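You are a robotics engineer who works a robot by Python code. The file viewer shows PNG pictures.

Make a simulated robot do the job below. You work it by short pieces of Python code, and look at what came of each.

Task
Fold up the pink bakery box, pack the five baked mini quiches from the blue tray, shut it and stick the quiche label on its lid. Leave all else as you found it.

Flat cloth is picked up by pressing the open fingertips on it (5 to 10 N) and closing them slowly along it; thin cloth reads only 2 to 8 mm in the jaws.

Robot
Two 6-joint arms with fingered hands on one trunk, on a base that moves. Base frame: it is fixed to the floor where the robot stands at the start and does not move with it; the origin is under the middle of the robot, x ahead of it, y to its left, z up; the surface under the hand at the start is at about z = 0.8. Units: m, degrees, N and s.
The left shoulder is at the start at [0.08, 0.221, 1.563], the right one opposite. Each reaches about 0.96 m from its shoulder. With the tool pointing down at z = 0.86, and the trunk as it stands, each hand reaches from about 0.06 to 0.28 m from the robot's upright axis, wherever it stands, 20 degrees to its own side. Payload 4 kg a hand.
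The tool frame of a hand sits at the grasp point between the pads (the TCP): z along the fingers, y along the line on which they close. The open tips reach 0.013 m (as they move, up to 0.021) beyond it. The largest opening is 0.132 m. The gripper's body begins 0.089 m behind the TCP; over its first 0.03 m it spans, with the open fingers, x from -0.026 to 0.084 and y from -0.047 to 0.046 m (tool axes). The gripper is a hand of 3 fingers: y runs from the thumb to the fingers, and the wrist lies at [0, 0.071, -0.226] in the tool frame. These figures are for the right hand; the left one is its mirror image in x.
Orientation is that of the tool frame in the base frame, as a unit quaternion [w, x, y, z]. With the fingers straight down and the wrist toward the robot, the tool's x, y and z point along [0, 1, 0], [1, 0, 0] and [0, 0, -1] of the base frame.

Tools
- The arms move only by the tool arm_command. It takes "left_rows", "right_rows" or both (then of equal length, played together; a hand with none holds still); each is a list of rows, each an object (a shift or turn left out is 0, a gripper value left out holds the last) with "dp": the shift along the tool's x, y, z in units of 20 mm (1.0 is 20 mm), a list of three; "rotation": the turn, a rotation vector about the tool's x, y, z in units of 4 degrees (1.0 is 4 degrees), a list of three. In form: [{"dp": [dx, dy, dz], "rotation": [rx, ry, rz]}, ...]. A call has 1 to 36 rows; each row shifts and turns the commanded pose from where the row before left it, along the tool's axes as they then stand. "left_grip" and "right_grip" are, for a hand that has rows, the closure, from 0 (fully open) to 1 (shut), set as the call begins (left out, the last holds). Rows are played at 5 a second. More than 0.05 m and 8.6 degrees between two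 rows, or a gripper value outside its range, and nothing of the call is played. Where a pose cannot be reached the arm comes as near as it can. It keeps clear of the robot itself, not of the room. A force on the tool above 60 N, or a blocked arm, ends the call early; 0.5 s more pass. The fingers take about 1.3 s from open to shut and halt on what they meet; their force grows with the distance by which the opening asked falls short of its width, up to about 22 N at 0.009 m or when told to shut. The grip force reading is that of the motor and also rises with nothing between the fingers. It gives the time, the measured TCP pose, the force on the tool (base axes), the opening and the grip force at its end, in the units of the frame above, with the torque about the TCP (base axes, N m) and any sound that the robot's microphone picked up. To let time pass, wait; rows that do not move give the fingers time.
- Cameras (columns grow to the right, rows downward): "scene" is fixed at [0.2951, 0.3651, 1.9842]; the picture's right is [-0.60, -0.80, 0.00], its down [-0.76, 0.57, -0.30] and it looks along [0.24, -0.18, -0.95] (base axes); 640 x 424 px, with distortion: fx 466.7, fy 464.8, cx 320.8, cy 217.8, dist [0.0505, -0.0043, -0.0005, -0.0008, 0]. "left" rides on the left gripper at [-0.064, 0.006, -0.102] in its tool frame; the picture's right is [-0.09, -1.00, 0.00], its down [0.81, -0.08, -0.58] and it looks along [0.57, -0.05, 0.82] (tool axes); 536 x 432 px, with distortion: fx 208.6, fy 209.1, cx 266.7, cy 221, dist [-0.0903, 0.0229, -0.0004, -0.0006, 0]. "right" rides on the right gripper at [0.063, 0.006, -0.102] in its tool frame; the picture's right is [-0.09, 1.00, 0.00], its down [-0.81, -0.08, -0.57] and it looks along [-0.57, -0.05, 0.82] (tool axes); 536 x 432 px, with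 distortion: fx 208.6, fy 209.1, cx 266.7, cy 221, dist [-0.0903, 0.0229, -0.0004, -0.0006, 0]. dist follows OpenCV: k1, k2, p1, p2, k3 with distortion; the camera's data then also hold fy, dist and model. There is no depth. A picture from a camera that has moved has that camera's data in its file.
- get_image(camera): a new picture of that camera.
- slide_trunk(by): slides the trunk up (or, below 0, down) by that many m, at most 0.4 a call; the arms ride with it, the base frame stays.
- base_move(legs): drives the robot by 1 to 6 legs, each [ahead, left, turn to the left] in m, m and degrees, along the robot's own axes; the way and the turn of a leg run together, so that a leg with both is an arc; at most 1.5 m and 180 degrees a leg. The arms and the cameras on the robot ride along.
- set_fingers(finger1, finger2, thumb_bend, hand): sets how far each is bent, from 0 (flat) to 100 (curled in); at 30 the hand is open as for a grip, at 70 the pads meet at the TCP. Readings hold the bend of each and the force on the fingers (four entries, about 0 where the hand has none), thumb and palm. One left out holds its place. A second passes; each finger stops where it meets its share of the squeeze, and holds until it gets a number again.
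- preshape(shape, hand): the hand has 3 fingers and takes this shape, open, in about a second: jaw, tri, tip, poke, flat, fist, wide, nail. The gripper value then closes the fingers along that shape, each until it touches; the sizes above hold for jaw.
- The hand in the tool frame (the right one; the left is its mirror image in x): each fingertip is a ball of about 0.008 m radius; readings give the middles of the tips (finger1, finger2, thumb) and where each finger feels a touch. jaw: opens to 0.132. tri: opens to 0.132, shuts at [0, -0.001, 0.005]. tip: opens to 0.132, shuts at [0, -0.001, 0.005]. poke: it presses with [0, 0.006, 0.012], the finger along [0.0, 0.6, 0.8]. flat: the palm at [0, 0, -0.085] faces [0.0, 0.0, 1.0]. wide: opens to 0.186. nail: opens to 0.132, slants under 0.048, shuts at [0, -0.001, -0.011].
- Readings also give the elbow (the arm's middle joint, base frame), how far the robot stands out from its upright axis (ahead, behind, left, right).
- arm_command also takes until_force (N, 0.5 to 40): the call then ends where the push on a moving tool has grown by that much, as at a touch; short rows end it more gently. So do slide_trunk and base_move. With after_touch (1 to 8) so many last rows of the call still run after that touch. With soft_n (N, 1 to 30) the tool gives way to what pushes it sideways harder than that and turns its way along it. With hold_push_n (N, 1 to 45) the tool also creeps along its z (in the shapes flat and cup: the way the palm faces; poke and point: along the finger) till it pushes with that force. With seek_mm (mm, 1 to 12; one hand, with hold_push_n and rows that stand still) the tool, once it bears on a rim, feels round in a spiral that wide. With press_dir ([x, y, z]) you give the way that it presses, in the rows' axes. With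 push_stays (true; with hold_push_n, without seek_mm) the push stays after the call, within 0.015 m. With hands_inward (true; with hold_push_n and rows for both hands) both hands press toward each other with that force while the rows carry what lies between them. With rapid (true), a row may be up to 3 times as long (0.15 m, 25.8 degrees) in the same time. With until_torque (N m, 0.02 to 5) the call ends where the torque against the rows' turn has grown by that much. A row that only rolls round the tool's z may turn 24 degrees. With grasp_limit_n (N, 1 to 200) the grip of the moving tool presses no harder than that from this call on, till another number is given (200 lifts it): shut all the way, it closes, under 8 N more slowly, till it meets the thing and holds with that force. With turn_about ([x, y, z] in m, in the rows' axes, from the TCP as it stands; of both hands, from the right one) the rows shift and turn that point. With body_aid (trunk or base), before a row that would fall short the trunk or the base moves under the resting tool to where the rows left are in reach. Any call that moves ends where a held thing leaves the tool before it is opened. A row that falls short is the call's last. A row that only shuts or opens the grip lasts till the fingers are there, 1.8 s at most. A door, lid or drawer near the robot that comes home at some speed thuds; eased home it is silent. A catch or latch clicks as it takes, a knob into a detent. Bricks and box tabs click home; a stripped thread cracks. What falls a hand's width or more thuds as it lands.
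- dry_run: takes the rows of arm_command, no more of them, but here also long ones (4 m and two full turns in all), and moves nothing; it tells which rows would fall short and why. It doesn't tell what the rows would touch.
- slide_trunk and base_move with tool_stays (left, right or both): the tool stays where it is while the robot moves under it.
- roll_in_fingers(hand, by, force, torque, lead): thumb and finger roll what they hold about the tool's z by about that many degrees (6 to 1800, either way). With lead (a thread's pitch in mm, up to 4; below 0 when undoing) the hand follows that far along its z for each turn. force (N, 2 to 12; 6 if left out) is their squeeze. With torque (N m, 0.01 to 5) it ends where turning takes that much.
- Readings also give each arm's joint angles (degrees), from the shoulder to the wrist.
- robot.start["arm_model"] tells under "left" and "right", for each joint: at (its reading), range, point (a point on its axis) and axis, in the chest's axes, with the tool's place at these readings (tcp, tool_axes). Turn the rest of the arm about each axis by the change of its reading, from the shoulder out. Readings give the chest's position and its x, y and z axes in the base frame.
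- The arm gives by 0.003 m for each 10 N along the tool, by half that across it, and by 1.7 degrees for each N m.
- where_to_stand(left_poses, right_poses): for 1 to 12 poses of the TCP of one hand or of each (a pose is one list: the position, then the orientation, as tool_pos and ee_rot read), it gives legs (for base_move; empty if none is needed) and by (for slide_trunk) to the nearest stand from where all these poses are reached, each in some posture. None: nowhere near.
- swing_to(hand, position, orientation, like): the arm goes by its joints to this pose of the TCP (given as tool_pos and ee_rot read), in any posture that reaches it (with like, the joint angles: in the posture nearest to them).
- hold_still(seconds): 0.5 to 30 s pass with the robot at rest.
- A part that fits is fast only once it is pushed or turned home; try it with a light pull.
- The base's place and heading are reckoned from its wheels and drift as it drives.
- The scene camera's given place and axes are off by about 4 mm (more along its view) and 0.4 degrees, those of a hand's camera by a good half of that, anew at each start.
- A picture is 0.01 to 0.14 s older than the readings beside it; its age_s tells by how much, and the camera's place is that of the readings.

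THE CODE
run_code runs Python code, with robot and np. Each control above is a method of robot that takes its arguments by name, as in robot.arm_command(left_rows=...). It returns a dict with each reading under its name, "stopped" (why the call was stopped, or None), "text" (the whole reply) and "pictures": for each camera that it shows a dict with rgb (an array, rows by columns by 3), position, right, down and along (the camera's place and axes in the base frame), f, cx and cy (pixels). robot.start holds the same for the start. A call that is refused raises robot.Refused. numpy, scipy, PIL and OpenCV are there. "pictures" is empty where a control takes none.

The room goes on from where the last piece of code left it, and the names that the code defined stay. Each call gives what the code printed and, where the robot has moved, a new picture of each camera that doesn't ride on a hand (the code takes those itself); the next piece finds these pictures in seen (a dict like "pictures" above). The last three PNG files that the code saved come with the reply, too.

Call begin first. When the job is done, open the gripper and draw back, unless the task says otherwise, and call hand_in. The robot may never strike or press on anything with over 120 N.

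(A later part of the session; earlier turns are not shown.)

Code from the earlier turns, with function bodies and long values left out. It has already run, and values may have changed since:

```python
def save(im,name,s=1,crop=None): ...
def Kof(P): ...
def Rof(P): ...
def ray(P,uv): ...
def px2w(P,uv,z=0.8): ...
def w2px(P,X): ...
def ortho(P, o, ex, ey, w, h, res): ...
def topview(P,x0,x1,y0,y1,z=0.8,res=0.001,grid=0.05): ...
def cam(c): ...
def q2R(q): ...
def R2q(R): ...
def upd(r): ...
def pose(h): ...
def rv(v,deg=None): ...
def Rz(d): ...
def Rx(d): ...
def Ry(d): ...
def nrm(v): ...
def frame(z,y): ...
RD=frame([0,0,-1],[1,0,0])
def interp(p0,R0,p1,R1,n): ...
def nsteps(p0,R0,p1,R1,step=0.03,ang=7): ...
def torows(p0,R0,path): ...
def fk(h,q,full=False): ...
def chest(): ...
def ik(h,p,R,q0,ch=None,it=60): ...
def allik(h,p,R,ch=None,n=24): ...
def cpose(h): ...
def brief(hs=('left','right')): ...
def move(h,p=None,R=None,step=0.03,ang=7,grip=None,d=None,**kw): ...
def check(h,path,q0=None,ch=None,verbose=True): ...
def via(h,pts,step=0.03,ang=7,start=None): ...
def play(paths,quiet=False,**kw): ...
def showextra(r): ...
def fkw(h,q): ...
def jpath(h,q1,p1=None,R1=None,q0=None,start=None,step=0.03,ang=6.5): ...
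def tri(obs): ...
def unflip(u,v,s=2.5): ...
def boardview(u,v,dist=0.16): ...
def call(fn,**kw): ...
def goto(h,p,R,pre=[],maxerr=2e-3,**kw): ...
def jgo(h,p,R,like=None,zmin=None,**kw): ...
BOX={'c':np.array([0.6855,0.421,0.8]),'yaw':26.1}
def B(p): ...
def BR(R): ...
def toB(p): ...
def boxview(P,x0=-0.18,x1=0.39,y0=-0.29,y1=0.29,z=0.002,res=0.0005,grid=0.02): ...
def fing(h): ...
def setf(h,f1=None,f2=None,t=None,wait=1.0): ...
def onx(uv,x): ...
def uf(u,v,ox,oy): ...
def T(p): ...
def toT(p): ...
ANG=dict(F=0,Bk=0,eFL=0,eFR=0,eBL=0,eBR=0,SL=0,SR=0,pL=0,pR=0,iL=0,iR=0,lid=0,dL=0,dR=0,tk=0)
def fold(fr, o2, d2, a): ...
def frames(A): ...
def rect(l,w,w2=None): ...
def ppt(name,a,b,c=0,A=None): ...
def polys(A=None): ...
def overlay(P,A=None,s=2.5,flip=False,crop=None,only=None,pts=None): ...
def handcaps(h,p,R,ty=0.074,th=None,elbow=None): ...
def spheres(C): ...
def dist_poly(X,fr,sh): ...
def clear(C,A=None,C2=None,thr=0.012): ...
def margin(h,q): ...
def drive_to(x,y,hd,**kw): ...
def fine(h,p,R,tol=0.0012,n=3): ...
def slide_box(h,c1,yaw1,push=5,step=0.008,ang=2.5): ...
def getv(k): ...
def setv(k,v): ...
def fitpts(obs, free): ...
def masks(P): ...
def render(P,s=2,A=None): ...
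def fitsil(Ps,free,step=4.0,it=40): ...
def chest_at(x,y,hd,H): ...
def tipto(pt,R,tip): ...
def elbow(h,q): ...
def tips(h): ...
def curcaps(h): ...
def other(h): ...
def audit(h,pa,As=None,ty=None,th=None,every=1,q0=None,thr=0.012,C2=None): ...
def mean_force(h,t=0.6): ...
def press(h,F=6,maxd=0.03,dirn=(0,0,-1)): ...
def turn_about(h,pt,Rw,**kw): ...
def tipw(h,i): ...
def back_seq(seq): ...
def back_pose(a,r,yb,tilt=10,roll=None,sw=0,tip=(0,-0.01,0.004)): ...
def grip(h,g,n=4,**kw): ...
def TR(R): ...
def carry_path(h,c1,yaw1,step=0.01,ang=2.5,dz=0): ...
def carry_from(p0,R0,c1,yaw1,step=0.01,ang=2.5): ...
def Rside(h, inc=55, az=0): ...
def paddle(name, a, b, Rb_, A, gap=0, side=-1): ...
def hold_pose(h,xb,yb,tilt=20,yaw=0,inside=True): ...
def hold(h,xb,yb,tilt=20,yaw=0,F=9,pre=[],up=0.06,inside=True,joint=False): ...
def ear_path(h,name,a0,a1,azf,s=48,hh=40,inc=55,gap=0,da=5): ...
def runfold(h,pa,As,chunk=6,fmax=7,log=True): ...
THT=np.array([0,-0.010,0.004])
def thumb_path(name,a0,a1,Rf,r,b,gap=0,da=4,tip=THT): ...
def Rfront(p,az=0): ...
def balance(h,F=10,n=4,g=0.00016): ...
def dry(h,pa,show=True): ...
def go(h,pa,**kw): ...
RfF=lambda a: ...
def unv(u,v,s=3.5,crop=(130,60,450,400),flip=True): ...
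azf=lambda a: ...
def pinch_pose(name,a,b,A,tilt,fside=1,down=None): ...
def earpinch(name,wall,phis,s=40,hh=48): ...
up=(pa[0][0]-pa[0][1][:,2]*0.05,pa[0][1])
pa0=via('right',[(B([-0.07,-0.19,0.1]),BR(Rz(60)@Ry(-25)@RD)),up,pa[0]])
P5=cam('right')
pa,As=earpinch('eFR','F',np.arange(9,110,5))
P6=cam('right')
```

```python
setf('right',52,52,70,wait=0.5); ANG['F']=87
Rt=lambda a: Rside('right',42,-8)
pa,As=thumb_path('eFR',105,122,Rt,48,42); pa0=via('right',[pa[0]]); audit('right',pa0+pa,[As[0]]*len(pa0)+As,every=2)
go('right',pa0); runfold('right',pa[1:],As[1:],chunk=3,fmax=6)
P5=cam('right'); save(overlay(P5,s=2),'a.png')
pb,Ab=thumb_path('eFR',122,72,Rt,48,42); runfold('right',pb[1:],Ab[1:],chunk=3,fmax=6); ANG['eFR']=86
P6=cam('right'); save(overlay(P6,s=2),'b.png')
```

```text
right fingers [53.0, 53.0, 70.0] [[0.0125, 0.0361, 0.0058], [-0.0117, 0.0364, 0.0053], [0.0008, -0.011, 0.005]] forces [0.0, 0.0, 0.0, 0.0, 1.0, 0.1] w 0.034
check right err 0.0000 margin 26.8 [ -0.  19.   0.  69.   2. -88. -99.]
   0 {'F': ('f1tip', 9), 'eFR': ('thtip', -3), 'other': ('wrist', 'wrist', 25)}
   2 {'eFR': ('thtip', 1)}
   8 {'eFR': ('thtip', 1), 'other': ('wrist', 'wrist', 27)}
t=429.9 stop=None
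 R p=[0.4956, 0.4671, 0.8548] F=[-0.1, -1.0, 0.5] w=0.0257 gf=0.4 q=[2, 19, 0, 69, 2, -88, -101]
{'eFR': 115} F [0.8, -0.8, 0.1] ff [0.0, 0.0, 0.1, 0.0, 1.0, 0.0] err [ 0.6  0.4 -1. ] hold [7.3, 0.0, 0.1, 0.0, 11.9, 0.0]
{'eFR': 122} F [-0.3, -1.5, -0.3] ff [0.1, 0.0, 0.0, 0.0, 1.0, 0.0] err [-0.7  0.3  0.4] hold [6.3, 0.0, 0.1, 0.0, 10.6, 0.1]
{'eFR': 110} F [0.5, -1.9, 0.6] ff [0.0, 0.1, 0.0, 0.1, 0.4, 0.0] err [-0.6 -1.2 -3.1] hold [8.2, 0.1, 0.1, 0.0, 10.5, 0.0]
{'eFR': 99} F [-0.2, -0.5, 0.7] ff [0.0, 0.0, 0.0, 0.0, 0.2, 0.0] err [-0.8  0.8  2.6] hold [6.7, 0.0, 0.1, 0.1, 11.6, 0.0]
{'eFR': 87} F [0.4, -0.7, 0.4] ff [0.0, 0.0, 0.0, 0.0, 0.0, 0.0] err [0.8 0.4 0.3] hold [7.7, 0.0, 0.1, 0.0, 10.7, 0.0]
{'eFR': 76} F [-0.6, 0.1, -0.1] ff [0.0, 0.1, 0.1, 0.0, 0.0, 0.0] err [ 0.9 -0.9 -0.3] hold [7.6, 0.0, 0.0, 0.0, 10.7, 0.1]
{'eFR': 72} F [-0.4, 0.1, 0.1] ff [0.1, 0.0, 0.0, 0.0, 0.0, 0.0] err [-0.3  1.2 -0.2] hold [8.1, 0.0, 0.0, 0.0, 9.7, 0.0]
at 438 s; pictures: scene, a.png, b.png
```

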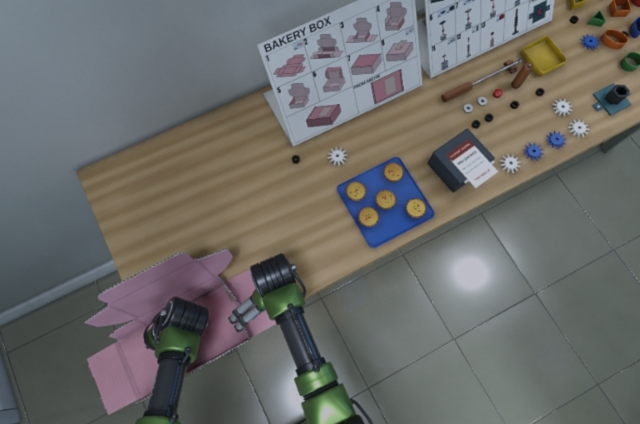

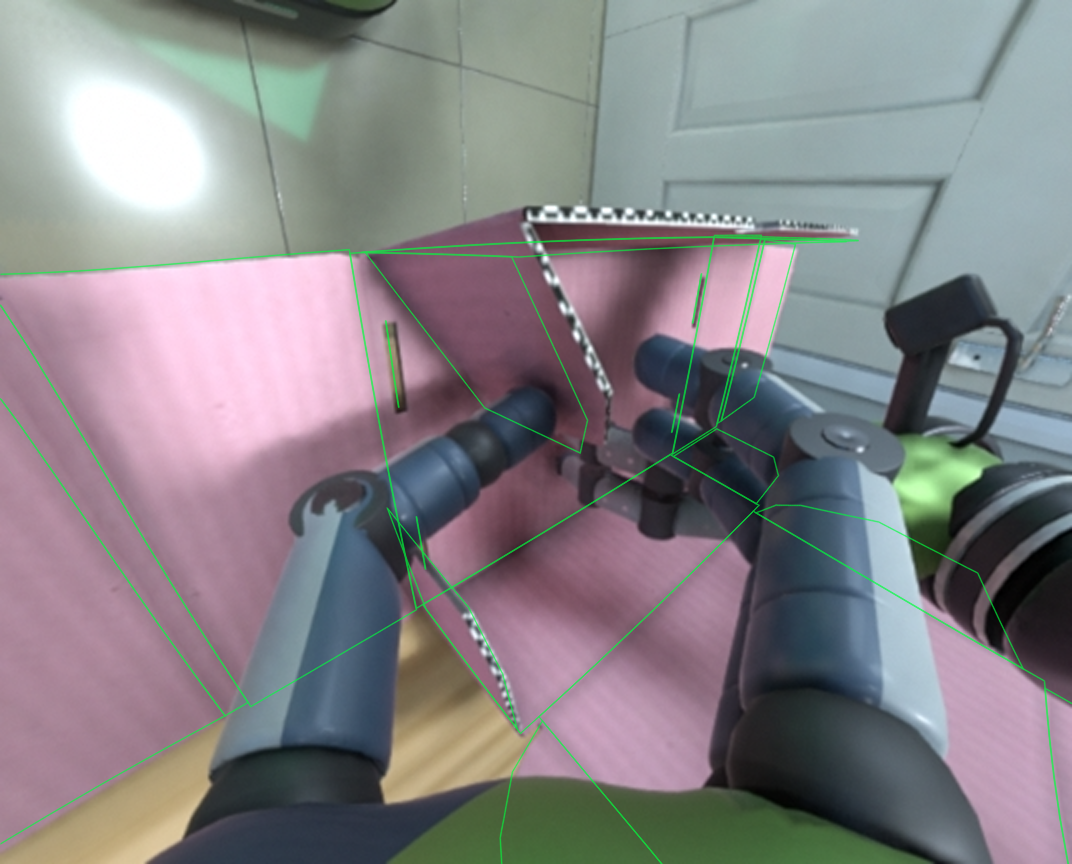

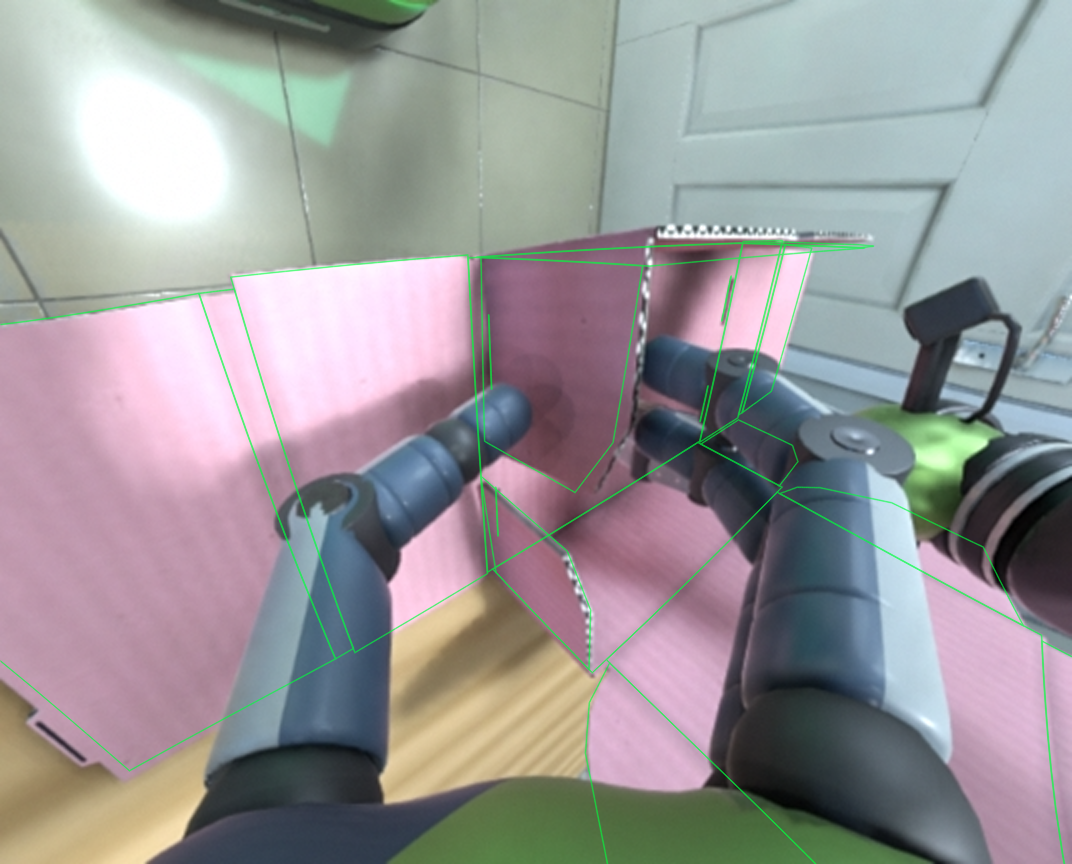

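```python
ANG['F']=80; ANG['eFR']=88
def side_lift_pose(h,a,r,xb,roll,pitch,az=0):
    k='L' if h=='left' else 'R'; s=1 if h=='left' else -1
    A=dict(ANG); A['S'+k]=a; pt=ppt('S'+k,r,xb,-9,A); A['S'+k]=max(a,0)
    R=BR(Rz(-s*az)@Rx(s*roll)@Rfront(pitch)); return (tipto(B(pt),R,THT),R),A
def seqpath(f,seq,da=4):
    pa=[];As=[]
    for s0,s1 in zip(seq[:-1],seq[1:]):
        n=max(1,int(np.ceil(abs(s1[0]-s0[0])/da)))
        for i in range(0 if not pa else 1,n+1):
            P_,A=f(*(np.array(s0)+(np.array(s1)-np.array(s0))*i/n)); pa.append(P_); As.append(A)
    return pa,As
seq=[(-12,66,-66,0,22),(14,66,-66,8,22),(28,80,-52,20,15),(50,112,-48,40,15),(70,120,-48,55,18),(91,120,-48,70,20)]
pa,As=seqpath(lambda *s:side_lift_pose('right',*s),seq)
p,R=pose('right'); pre=(pa[0][0]+Rz(BOX['yaw'])@[-0.04,0,0],pa[0][1])
pa0=via('right',[(p+Rz(BOX['yaw'])@[0,-0.01,0.06],None),(B([-0.10,-0.18,0.12]),BR(Rfront(40,40))),(pre[0]+[0,0,0.06],pre[1]),pre,pa[0]])
audit('right',pa0+pa,[ANG]*len(pa0)+As,every=2,ty=0.05,th=0.01); print(dry('right',pa0),dry('right',pa0+pa))
```

```text
check right err 0.0002 margin 15.0 [-37.  -3.   0.  80. -72. -90.  24.]
   22 {'table': ('thtip', 6)}
   24 {'SR': ('thtip', 9), 'pR': ('thtip', 11), 'table': ('thtip', 6)}
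   26 {'SR': ('thtip', 1), 'pR': ('thtip', 3), 'iR': ('thtip', 9), 'table': ('thtip', 6)}
   28 {'SR': ('thtip', 0), 'pR': ('thtip', 2), 'iR': ('thtip', 8), 'table': ('thtip', 6)}
   30 {'SR': ('thtip', 0), 'pR': ('thtip', 2), 'iR': ('thtip', 8), 'table': ('thtip', 9)}
   32 {'SR': ('thtip', 0), 'pR': ('thtip', 0), 'iR': ('thtip', 3)}
   34 {'SR': ('thtip', 2), 'pR': ('thtip', 0), 'iR': ('thtip', 0)}
   36 {'SR': ('thtip', 11), 'pR': ('thtip', 4), 'iR': ('thtip', 0)}
   38 {'iR': ('thtip', 0)}
   51 {'iR': ('thtip', 0), 'other': ('f2tip', 'wrist', 29)}
True True
at 438 s; pictures: scene
```

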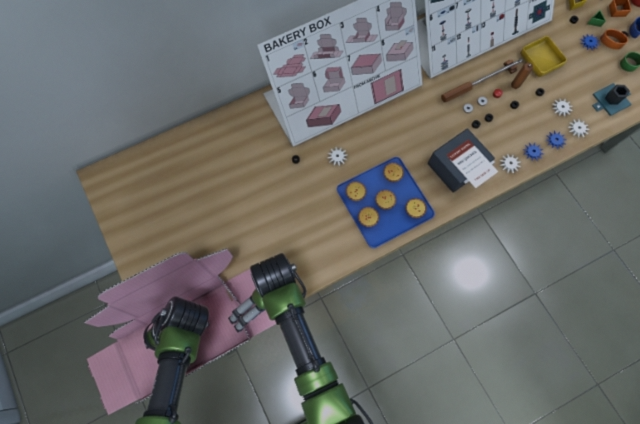

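```python
p,R=pose('right')
RfF=lambda a: Rfront(30,20)
paF,AsF=thumb_path('F',66,94,RfF,58,-70)
pa0=via('right',[(p+Rz(BOX['yaw'])@[0,-0.01,0.06],None),(B([-0.11,-0.13,0.12]),BR(Rfront(40,40))),(paF[0][0]+Rz(BOX['yaw'])@[-0.01,0,0.03],paF[0][1]),paF[0]])
audit('right',pa0+paF,[ANG]*len(pa0)+AsF,every=2); go('right',pa0); setf('right',45,45,70,wait=0)
runfold('right',paF[1:],AsF[1:],chunk=2,fmax=4)
move('right',*paF[0]); ANG['F']=87
P5=cam('right'); save(overlay(P5,s=2),'a.png')
pa,As=seqpath(lambda *s:side_lift_pose('right',*s),seq)
pa0=via('right',[(pre[0]+[0,0,0.06],pre[1]),pre,pa[0]]); audit('right',pa0); go('right',pa0); fine('right',*pa[0])
P6=cam('right'); save(overlay(P6,s=2),'b.png')
```

```text
check right err 0.0000 margin 14.9 [-11. -13.   0. 102.   4. -69. -11.]
   18 {'F': ('thtip', 0)}
t=442.2 stop=None
 R p=[0.4238, 0.5054, 0.8624] F=[-0.2, 0.2, 0.4] w=0.0331 gf=0.1 q=[-12, -18, 0, 104, 4, -67, -10]
right fingers [45.0, 45.0, 70.0] [[0.0123, 0.0493, 0.006], [-0.0124, 0.0487, 0.0052], [0.0008, -0.0095, 0.0038]] forces [0.0, 0.1, 0.0, 0.0, 0.0, 0.1] w 0.0449
{'F': 73} F [-0.4, 0.6, -0.1] ff [0.1, 0.0, 0.0, 0.0, 0.0, 0.0] err [-0.9 -0.2 -0.7] hold [9.0, 0.0, 0.1, 0.1, 8.7, 0.1]
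{'F': 80} F [-0.3, -0.3, -0.1] ff [0.1, 0.0, 0.0, 0.0, 0.0, 0.1] err [ 0.9 -0.5 -1.9] hold [8.4, 0.0, 0.0, 0.0, 10.1, 0.0]
{'F': 87} F [-1.0, 0.4, -0.2] ff [0.0, 0.0, 0.0, 0.1, 0.7, 0.1] err [0.6 1.1 0.6] hold [6.3, 0.1, 0.0, 0.0, 10.8, 0.0]
{'F': 94} F [-7.5, -0.1, 2.4] ff [0.1, 0.0, 0.0, 0.0, 7.3, 0.0] err [-2.8  0.3  0.9] hold [7.2, 0.0, 0.0, 0.0, 9.0, 0.0]
HALT
t=448.6 stop=None
 R p=[0.4266, 0.5063, 0.8592] F=[1.1, 0.5, -0.3] w=0.0451 gf=0.1 q=[-12, -17, 0, 104, 4, -66, -10]
check right err 0.0000 margin 44.2 [ -1. -12.   0.  83.  -0. -43.   0.]
   7 {'table': ('thtip', 7)}
t=450.7 stop=None
 R p=[0.4526, 0.3999, 0.7882] F=[0.7, 0.0, -0.2] w=0.0443 gf=0.1 q=[-1, -12, 0, 83, 0, -42, 0]
 fine err [-1.8172 -1.3123 -1.4448]
at 453 s; pictures: scene, a.png, b.png
```

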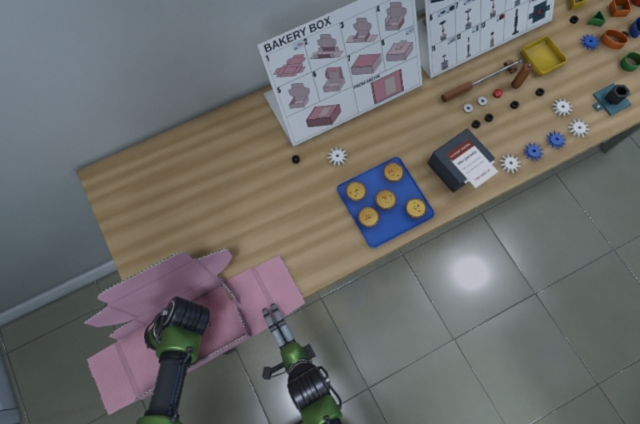

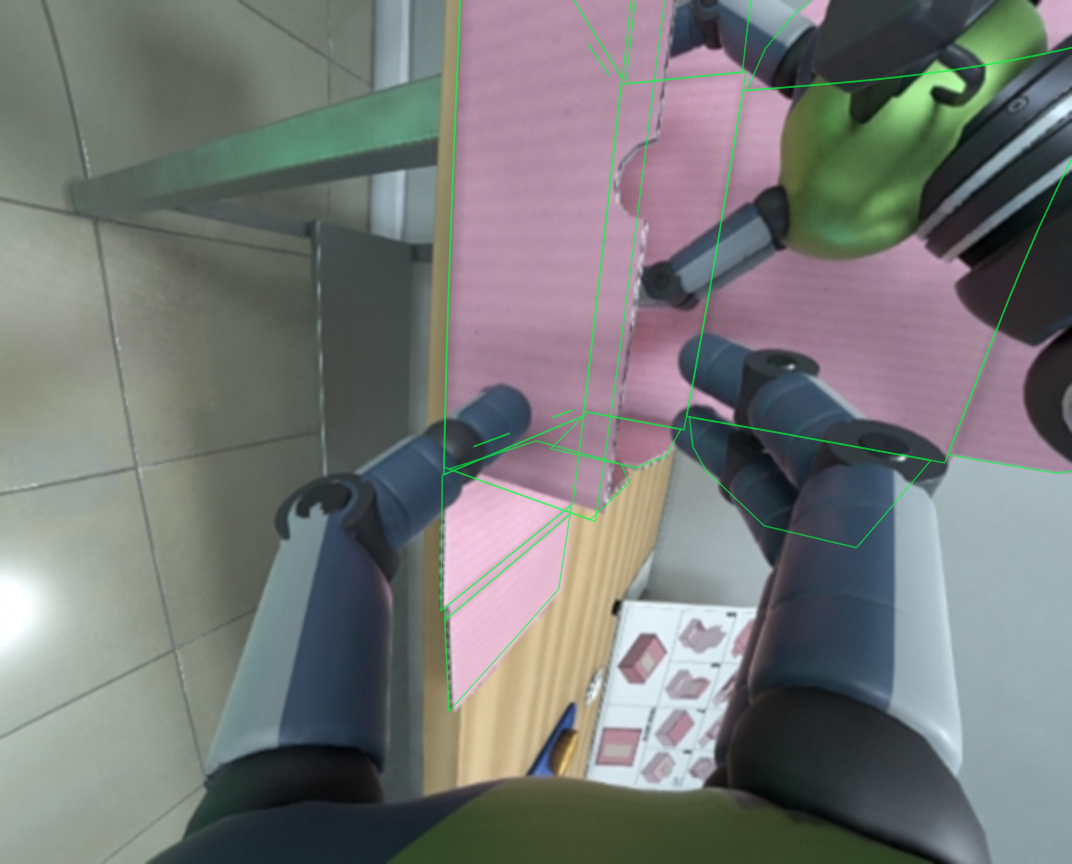

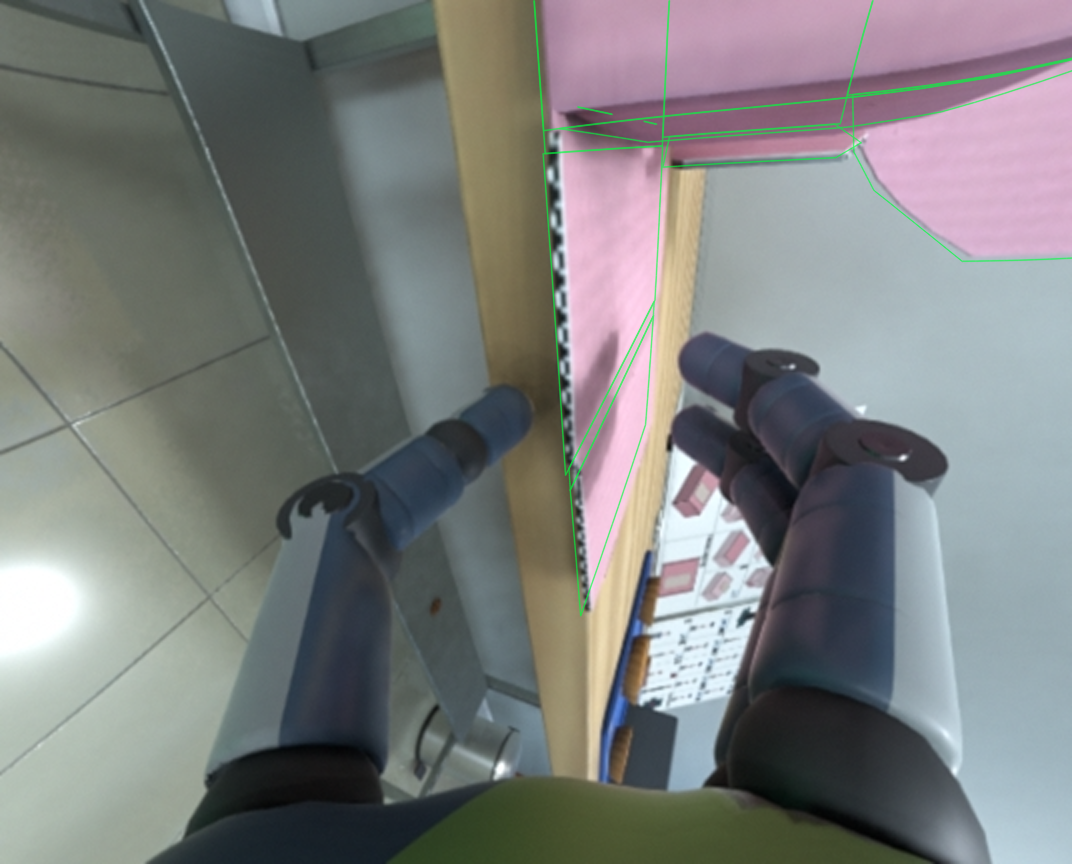

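```python
ok=runfold('right',pa[1:],As[1:],chunk=4,fmax=6)
P6=cam('right'); P7=cam('left'); save(overlay(P6,s=2),'b.png'); save(overlay(P7,s=2,flip=True),'a.png')
```

```text
{'SR': 3} F [0.3, -0.8, -0.5] ff [0.0, 0.0, 0.0, 0.0, 0.9, 0.0] err [ 0.4 -1.1  2.3] hold [4.9, 0.1, 0.0, 0.1, 12.3, 0.0]
{'SR': 18} F [0.0, 0.5, -2.1] ff [0.0, 0.0, 0.0, 0.0, 1.9, 0.0] err [ 0.5  1.8 -1.5] hold [6.5, 0.0, 0.0, 0.0, 11.2, 0.0]
{'SR': 32} F [-1.3, -0.2, -1.1] ff [0.1, 0.0, 0.1, 0.0, 1.4, 0.0] err [ 0.4 -0.1 -1.3] hold [7.4, 0.1, 0.1, 0.0, 9.9, 0.0]
{'SR': 46} F [0.4, -2.0, -1.2] ff [0.0, 0.0, 0.1, 0.0, 0.9, 0.1] err [ 2.8 -2.4  1.8] hold [6.5, 0.0, 0.0, 0.0, 12.0, 0.0]
{'SR': 62} F [0.0, -1.4, -0.6] ff [0.0, 0.1, 0.1, 0.0, 1.2, 0.0] err [-1.2  0.3  2.1] hold [8.8, 0.0, 0.0, 0.1, 9.4, 0.0]
{'SR': 77} F [-0.3, -1.3, -0.6] ff [0.0, 0.0, 0.0, 0.0, 1.0, 0.1] err [-1.6 -0.4 -1.1] hold [8.6, 0.0, 0.0, 0.1, 9.3, 0.0]
{'SR': 91} F [-0.6, -0.1, 0.0] ff [0.0, 0.0, 0.0, 0.1, 0.7, 0.1] err [ 0.1  0.3 -0.2] hold [7.9, 0.1, 0.1, 0.0, 10.1, 0.0]
at 464 s; pictures: scene, b.png, a.png
```

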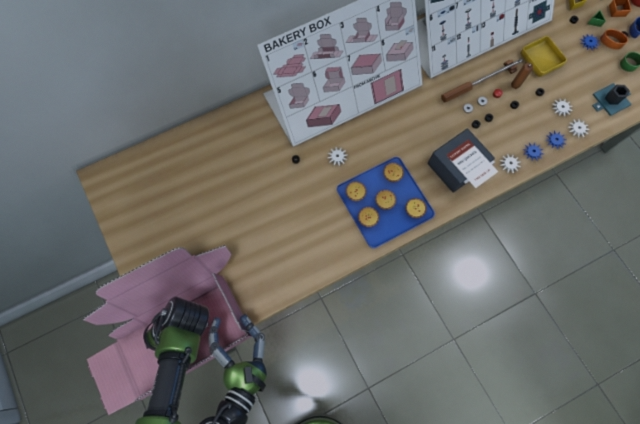

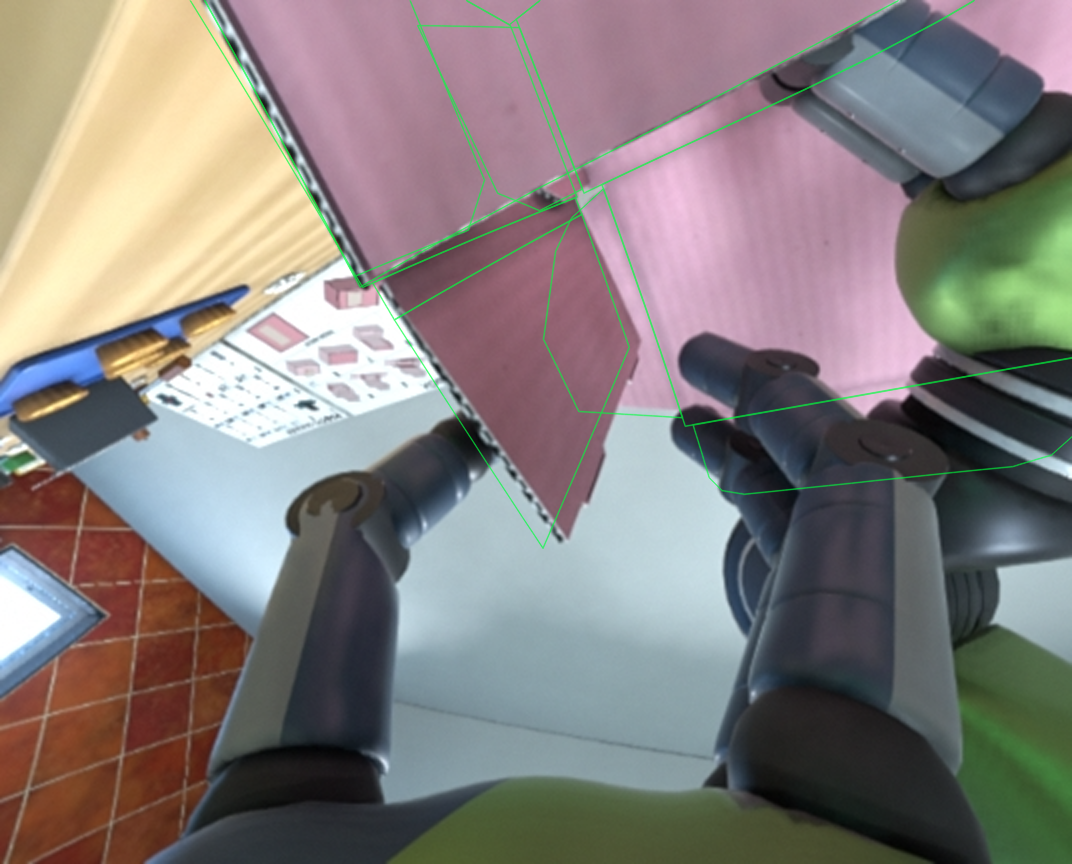

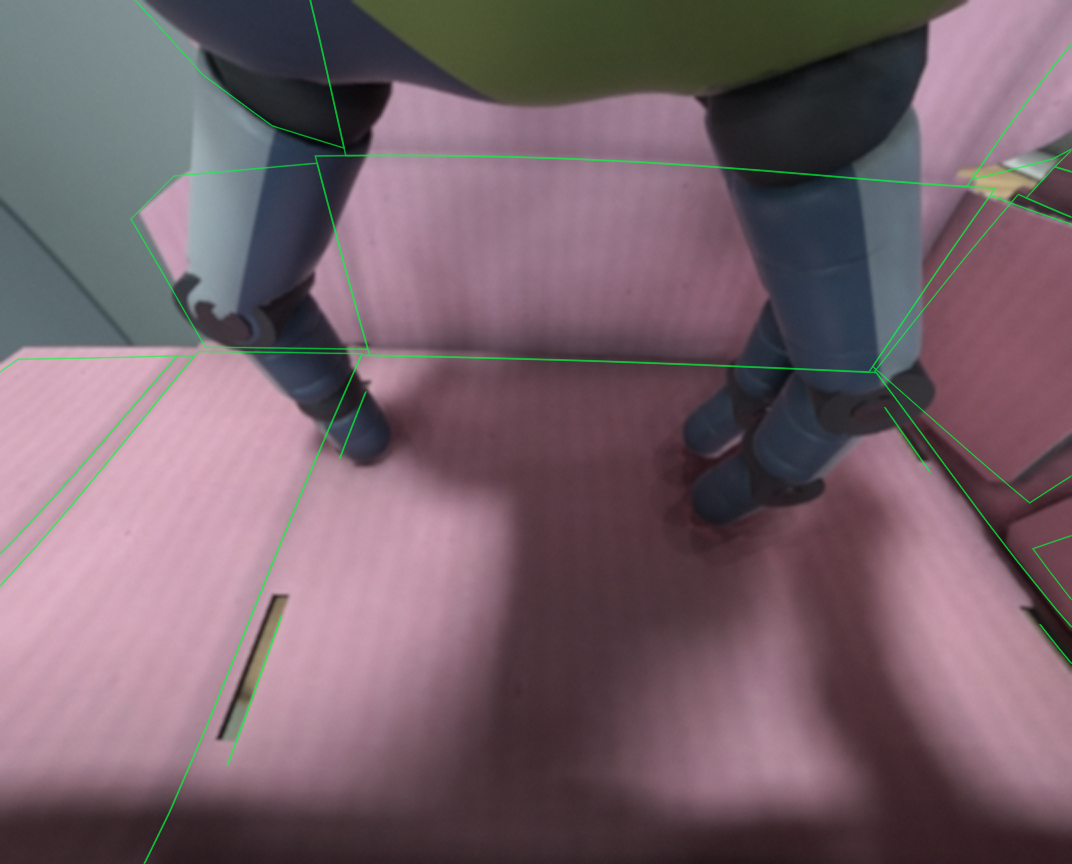

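```python
pb,Ab=seqpath(lambda *s:side_lift_pose('right',*s),[(91,120,-48,70,20),(70,120,-48,55,18),(46,120,-48,45,18)]); runfold('right',pb[1:],Ab[1:],chunk=3)
ANG['SR']=56
p,R=pose('right')
VIEWR=(B([-0.13,-0.2,0.15]),BR(Rz(30)@Ry(-15)@frame([0,0.1,-1],[0,1,0])))
pa=via('right',[(p+Rz(BOX['yaw'])@[-0.07,0,0.01],None),VIEWR]); audit('right',pa); go('right',pa); grip('right',0)
P4=cam('right'); fitsil([P4],['x','y','yaw','Bk','SR','F'],step=2)
save(overlay(P4,s=3.5,flip=True,crop=(130,60,450,400)),'a.png')
```

```text
{'SR': 80} F [0.3, -1.4, 0.0] ff [0.1, 0.1, 0.0, 0.0, 0.4, 0.0] err [-0.3  1.3 -0.9] hold [9.1, 0.0, 0.0, 0.0, 9.4, 0.0]
{'SR': 70} F [0.4, -0.5, -0.6] ff [0.0, 0.0, 0.0, 0.1, 0.4, 0.1] err [ 0.5 -1.8 -1.3] hold [7.3, 0.0, 0.0, 0.0, 10.7, 0.0]
{'SR': 58} F [0.8, 0.6, -0.5] ff [0.0, 0.0, 0.0, 0.1, 0.1, 0.1] err [-1.4  2.4  0.7] hold [9.9, 0.0, 0.0, 0.0, 7.9, 0.1]
{'SR': 46} F [0.8, -0.7, -0.3] ff [0.0, 0.0, 0.1, 0.0, 0.0, 0.0] err [ 2.6 -0.3 -0.4] hold [8.2, 0.0, 0.0, 0.0, 9.8, 0.1]
check right err 0.0000 margin 26.1 [   1.   -9.    0.  120.  -22.  -81. -120.]
t=473.3 stop=None
 R p=[0.3839, 0.3776, 0.9506] F=[0.8, -0.4, -0.3] w=0.0444 gf=0.0 q=[2, -9, 0, 121, -21, -81, -121]
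t=475.4 stop=None
 R p=[0.3823, 0.3785, 0.9524] F=[-0.6, -1.0, 0.0] w=0.1309 gf=0.2 q=[2, -10, 0, 121, -21, -81, -121]
right jaw [30.0, 30.0, 31.0] [[0.0129, 0.0744, 0.005], [-0.0127, 0.0742, 0.0045], [0.0001, -0.0754, 0.0041]] forces [0.0, 0.0, 0.0, 0.0, 0.0, 0.0] w 0.1309
{'x': np.float64(542.1), 'y': np.float64(564.0), 'yaw': -7.8, 'Bk': 68.4, 'SR': 55.8, 'F': 68.7} 1692 T: [ 0.0488 -0.1158  0.    ]
at 475 s; pictures: scene, a.png
```

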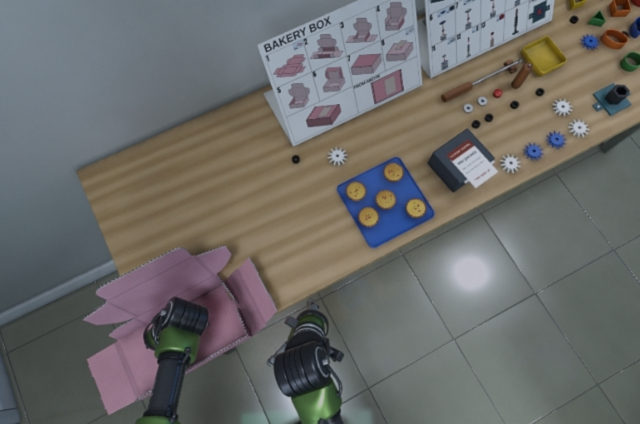

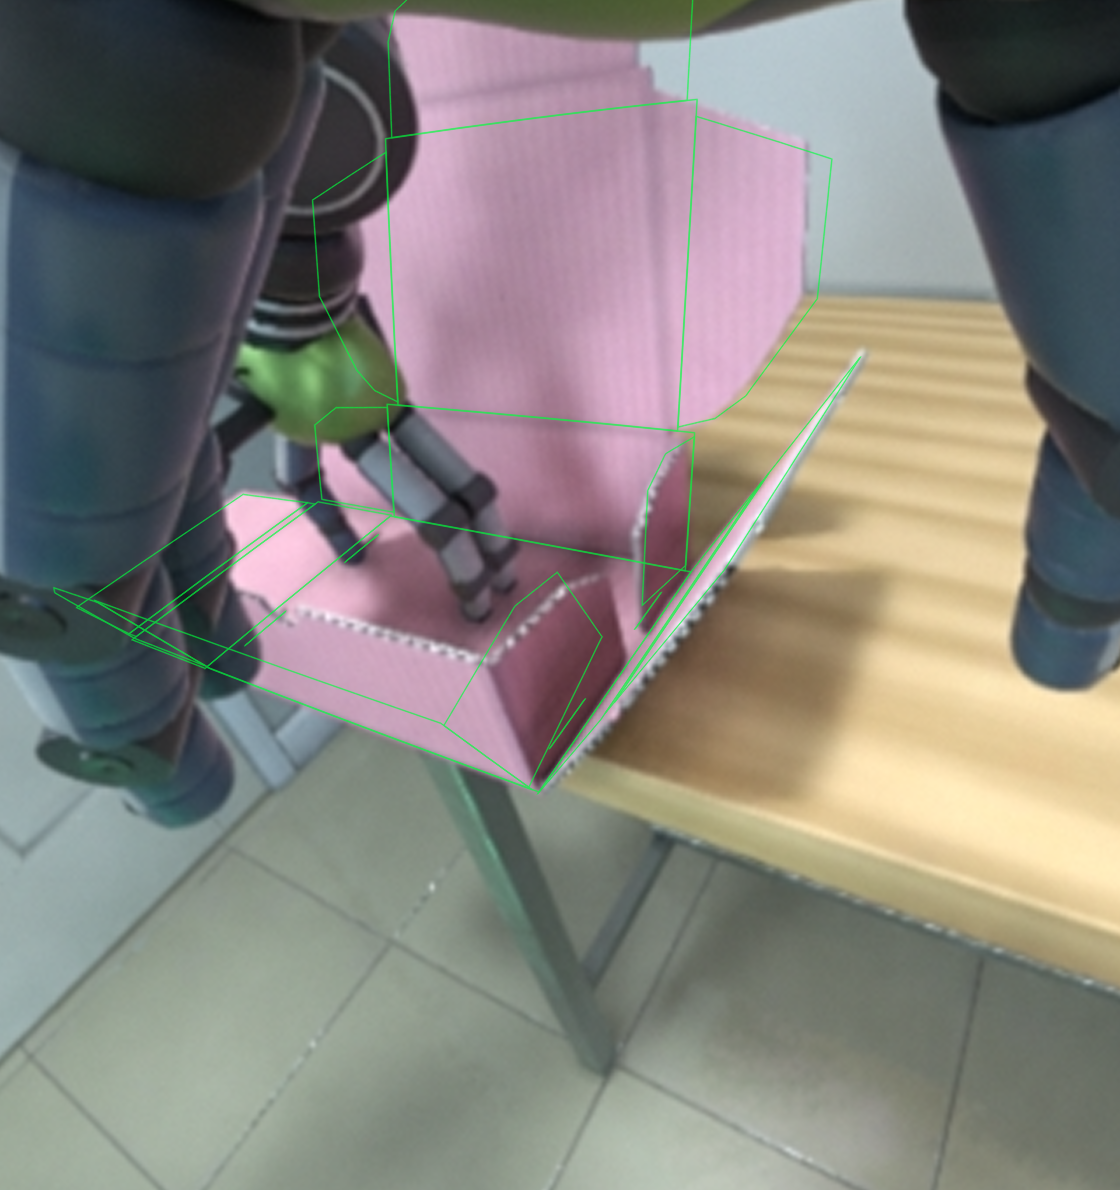

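```python
ANG.update(F=87,Bk=85); BOX['c']=np.array([0.541,0.561,0.8]); BOX['yaw']=-7.5
fitpts([(P4,unv(490,660),'F',73,-106.5),(P4,unv(537,790),'base',-77,-110),(P4,unv(863,350),'iR',70,71),(P4,unv(805,140),'dR',65,122),(P4,unv(805,295),'dR',65,65),(P4,unv(650,68),'lid',150,-97),(P4,unv(688,432),'Bk',73,-106.5),(P4,unv(243,493),'iL',70,71),(P4,unv(292,613),'F',73,-10)],['x','y','yaw','F','Bk','SR'])
save(overlay(P4,s=3.5,flip=True,crop=(130,60,450,400)),'a.png')
def roll_pose(h,so,beta,rf,ht,xb=-5):
    # so: outer wall angle; beta: total roll; fingers at rf on the inner panel, thumb at ht on the outer wall
    k='L' if h=='left' else 'R'; A=dict(ANG); A['S'+k]=so; A['p'+k]=beta/2; A['i'+k]=beta/2
    pf=ppt('i'+k,rf,xb,-9,A); pt=ppt('S'+k,ht,xb,-9,A); d=pf-pt; L=np.linalg.norm(d); y=d/L
    x=np.array([-1.,0,0]) if h=='right' else np.array([1.,0,0]); R=np.c_[x,y,np.cross(x,y)]
    g=1-(L-0.016)/0.132
    return (B((pf+pt)/2-R@[0,0,0.0045]),BR(R)),A,g,L/2
hp=(B([0.012,0.055,0.012]),BR(Rside('left',42,0))); CL=handcaps('left',*hp,0.002,0.002)
print('left hold',clear(CL))
for beta in (0,30,60,90,120,150,165,180):
    P_,A,g,ty=roll_pose('right',90,beta,np.interp(beta,[0,120,180],[45,48,44]),np.interp(beta,[0,120,180],[45,42,32]))
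    s=allik('right',*P_,n=3)
    print(beta,round(g,2),np.round(toB(P_[0])*1000),np.round(Rz(-BOX['yaw'])@P_[1][:,2],2),clear(handcaps('right',*P_,ty,ty),A,CL),clear(CL,A).get('iR'),[np.round(q) for q in s][:1])
```

```text
{'x': np.float64(543.8), 'y': np.float64(562.3), 'yaw': -7.5, 'F': 86.9, 'Bk': 81.3, 'SR': 56.3} res [ 1.2 -0.7 -2.6  0.6  0.4 -0.5 -0.6 -1.   1.1 -1.1 -0.4 -2.2  1.  -1.3 -0.2 -0.2 -0.7  1.3]
left hold {'base': ('thtip', -2), 'eFL': ('cam', 11), 'SL': ('tha', 6), 'table': ('thtip', 0)}
0 0.51 [  -5. -124.   87.] [-0.  1.  0.] {'eFR': ('thtip', 2), 'eBR': ('thtip', 9), 'SR': ('thtip', 0), 'iR': ('f1tip', 1)} None []
30 0.48 [  -5. -110.   87.] [-0.    0.95 -0.31] {'eFR': ('thtip', 2), 'eBR': ('thtip', 9), 'SR': ('thtip', 0), 'iR': ('f2tip', 0)} None [array([  13.,   29.,    0.,   46.,   31.,  -84., -110.])]
60 0.49 [ -5. -98.  81.] [-0.    0.81 -0.59] {'eFR': ('thtip', 2), 'eBR': ('thtip', 9), 'SR': ('thtip', 0), 'iR': ('f2tip', 0)} None [array([  6.,  23.,   0.,  63.,  14., -88., -98.])]
90 0.54 [ -5. -91.  70.] [-0.    0.59 -0.81] {'eFR': ('thtip', 2), 'eBR': ('thtip', 9), 'SR': ('thtip', 0), 'iR': ('f1tip', 0)} None [array([ -2.,  22.,   0.,  68.,  -4., -91., -89.])]
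120 0.63 [ -5. -89.  57.] [-0.    0.29 -0.96] {'eFR': ('thtip', 2), 'eBR': ('thtip', 8), 'SR': ('thtip', 0), 'iR': ('f2tip', 0)} None [array([-11.,  23.,   0.,  66., -23., -94., -81.])]
150 0.76 [ -5. -95.  44.] [-0.    0.06 -1.  ] {'eFR': ('thtip', 1), 'eBR': ('thtip', 8), 'SR': ('thtip', 0), 'pR': ('thb', 12), 'iR': ('f2tip', 0)} None [array([-16.,  26.,   0.,  58., -35., -95., -75.])]
165 0.84 [  -5. -100.   39.] [ 0.   -0.04 -1.  ] {'eFR': ('thtip', 1), 'eBR': ('thtip', 7), 'SR': ('thtip', 0), 'pR': ('thb', 12), 'iR': ('f1tip', 0)} None [array([-18.,  28.,   0.,  54., -40., -95., -72.])]
180 0.92 [  -5. -105.   36.] [ 0.   -0.11 -0.99] {'eFR': ('thtip', 1), 'eBR': ('thtip', 7), 'SR': ('thtip', 0), 'iR': ('f2tip', 0)} None [array([-19.,  29.,   0.,  50., -44., -95., -70.])]
at 475 s; pictures: a.png
```

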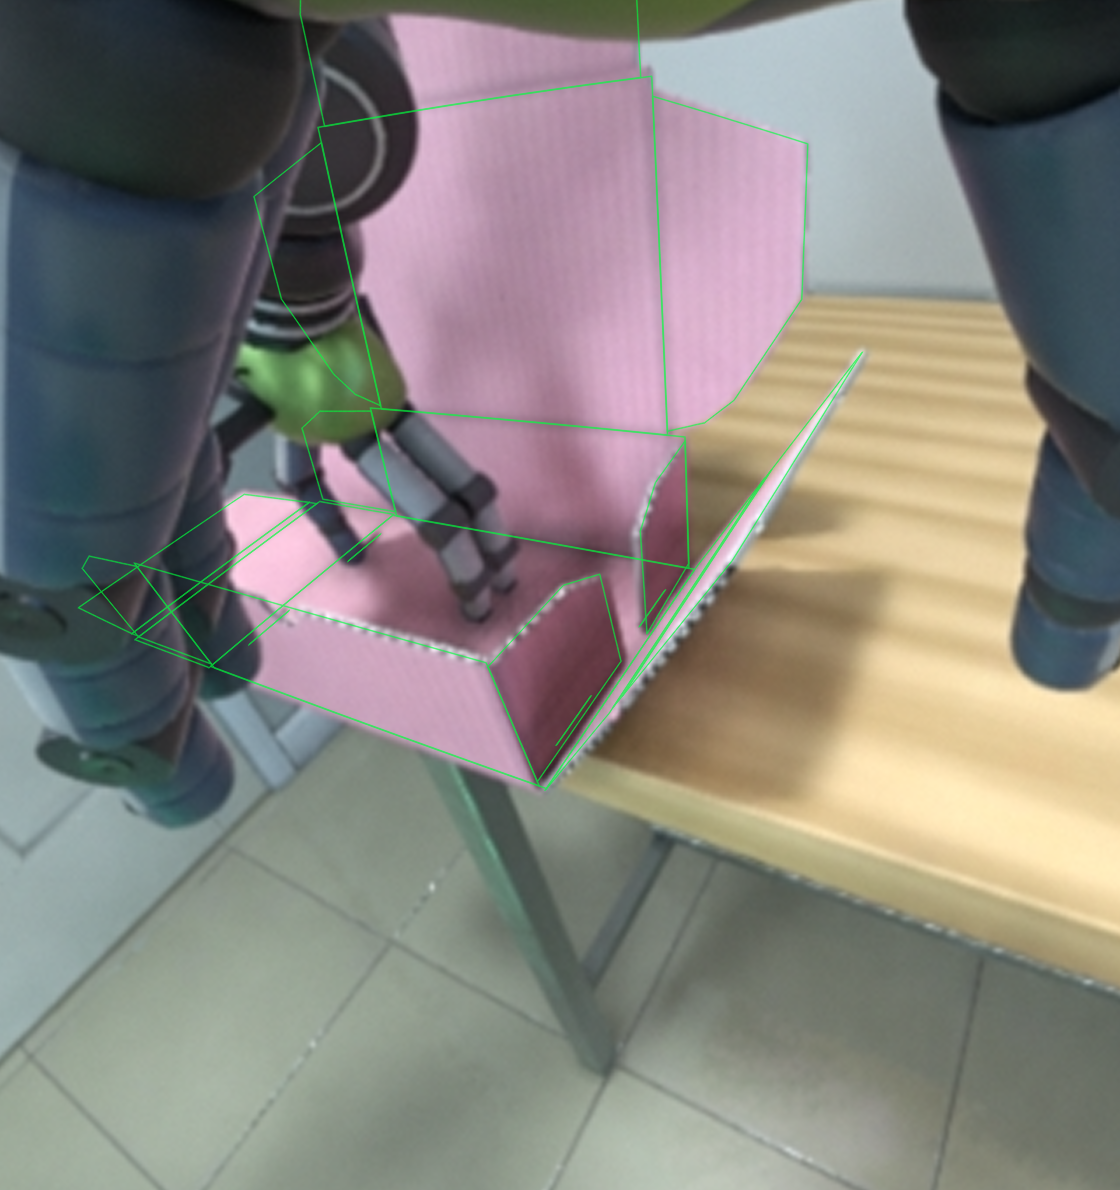

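```python
BOX['c']=np.array([0.5432,0.5620,0.8]); ANG['Bk']=82
move('left',d=[0,0,0.03]); grip('left',1.0,n=8,grasp_limit_n=200)
hp=(B([0.0,0.072,0.022]),BR(Rside('left',31,0)))
pa=via('left',[hp]); audit('left',pa); go('left',pa)
r=call('slide_trunk',by=-0.075,tool_stays='both')
press('left',16)
CL=curcaps('left')
for so,beta in ((56,0),(75,0),(90,0),(90,60),(90,120),(90,180)):
    P_,A,g,ty=roll_pose('right',90,beta,np.interp(beta,[0,120,180],[45,48,44]),np.interp(beta,[0,120,180],[45,42,32]))
    s=allik('right',*P_,n=3)
    print(beta,round(g,2),clear(handcaps('right',*P_,ty,ty),A,CL).get('other'),[np.round(q) for q in s][:1])
P7=cam('left'); save(overlay(P7,s=2),'b.png')
```

```text
t=476.2 stop=None
 L p=[0.5588, 0.5954, 0.8389] F=[-0.2, 0.1, 1.1] w=0.0934 gf=0.0 q=[-30, 36, 0, 41, -37, -91, -57]
t=481.2 stop=None
 L p=[0.5592, 0.5952, 0.8385] F=[0.0, 0.7, -1.2] w=0.0000 gf=21.9 q=[-30, 36, 0, 41, -37, -91, -57]
left jaw [72.0, 72.0, 70.0] [[-0.012, 0.0035, 0.0044], [0.0118, 0.0025, 0.0052], [-0.0003, -0.0006, 0.0032]] forces [0.0, 0.0, 0.0, 0.0, 0.0, 0.0] w 0.0
check left err 0.0001 margin 25.2 [-14.  26.   0.  55.  -9. -83. -74.]
   3 {'base': ('thtip', 11)}
   4 {'base': ('thtip', 8), 'table': ('thtip', 10)}
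t=484.2 stop=None
 L p=[0.5549, 0.6326, 0.8225] F=[-0.4, -0.3, -0.3] w=0.0000 gf=21.7 q=[-14, 25, 0, 56, -9, -84, -73]
t=486.0 stop=None
 L p=[0.5558, 0.6326, 0.8225] F=[0.4, -0.5, -0.4] w=0.0000 gf=22.0 q=[-14, 23, 0, 72, -8, -97, -76]
 R p=[0.3835, 0.3778, 0.9508] F=[0.0, 0.1, -0.2] w=0.1309 gf=0.0 q=[2, -5, 0, 130, -20, -93, -125]
 base [-0.0418, 0.6878, -8.4] chest [-0.0376, 0.685, 1.3894]
  !! stopped in row 7 (left hand): the force on the tool changed by as much as was asked; the commanded pose now lies on the row's line, as far along as the tool got
t=493.9 stop=None
 L p=[0.5565, 0.6353, 0.814] F=[-4.3, 3.7, 16.3] w=0.0000 gf=4.5 q=[-14, 24, 0, 69, -8, -95, -76]
 B: [0.0037 0.0744 0.014 ] [0.1, 14.0, 0.0, 0.0, 0.0, 0.1]
0 0.51 None [array([  17.,   32.,    0.,   42.,   47.,  -93., -115.])]
0 0.51 None [array([  17.,   32.,    0.,   42.,   47.,  -93., -115.])]
0 0.51 None [array([  17.,   32.,    0.,   42.,   47.,  -93., -115.])]
60 0.49 None [array([   6.,   22.,    0.,   76.,   14., -100.,  -95.])]
120 0.63 None [array([ -11.,   23.,    0.,   78.,  -24., -105.,  -86.])]
180 0.92 ('wrist', 'wrist', 12) [array([ -19.,   26.,    0.,   67.,  -46., -105.,  -80.])]
at 494 s; pictures: scene, b.png
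```

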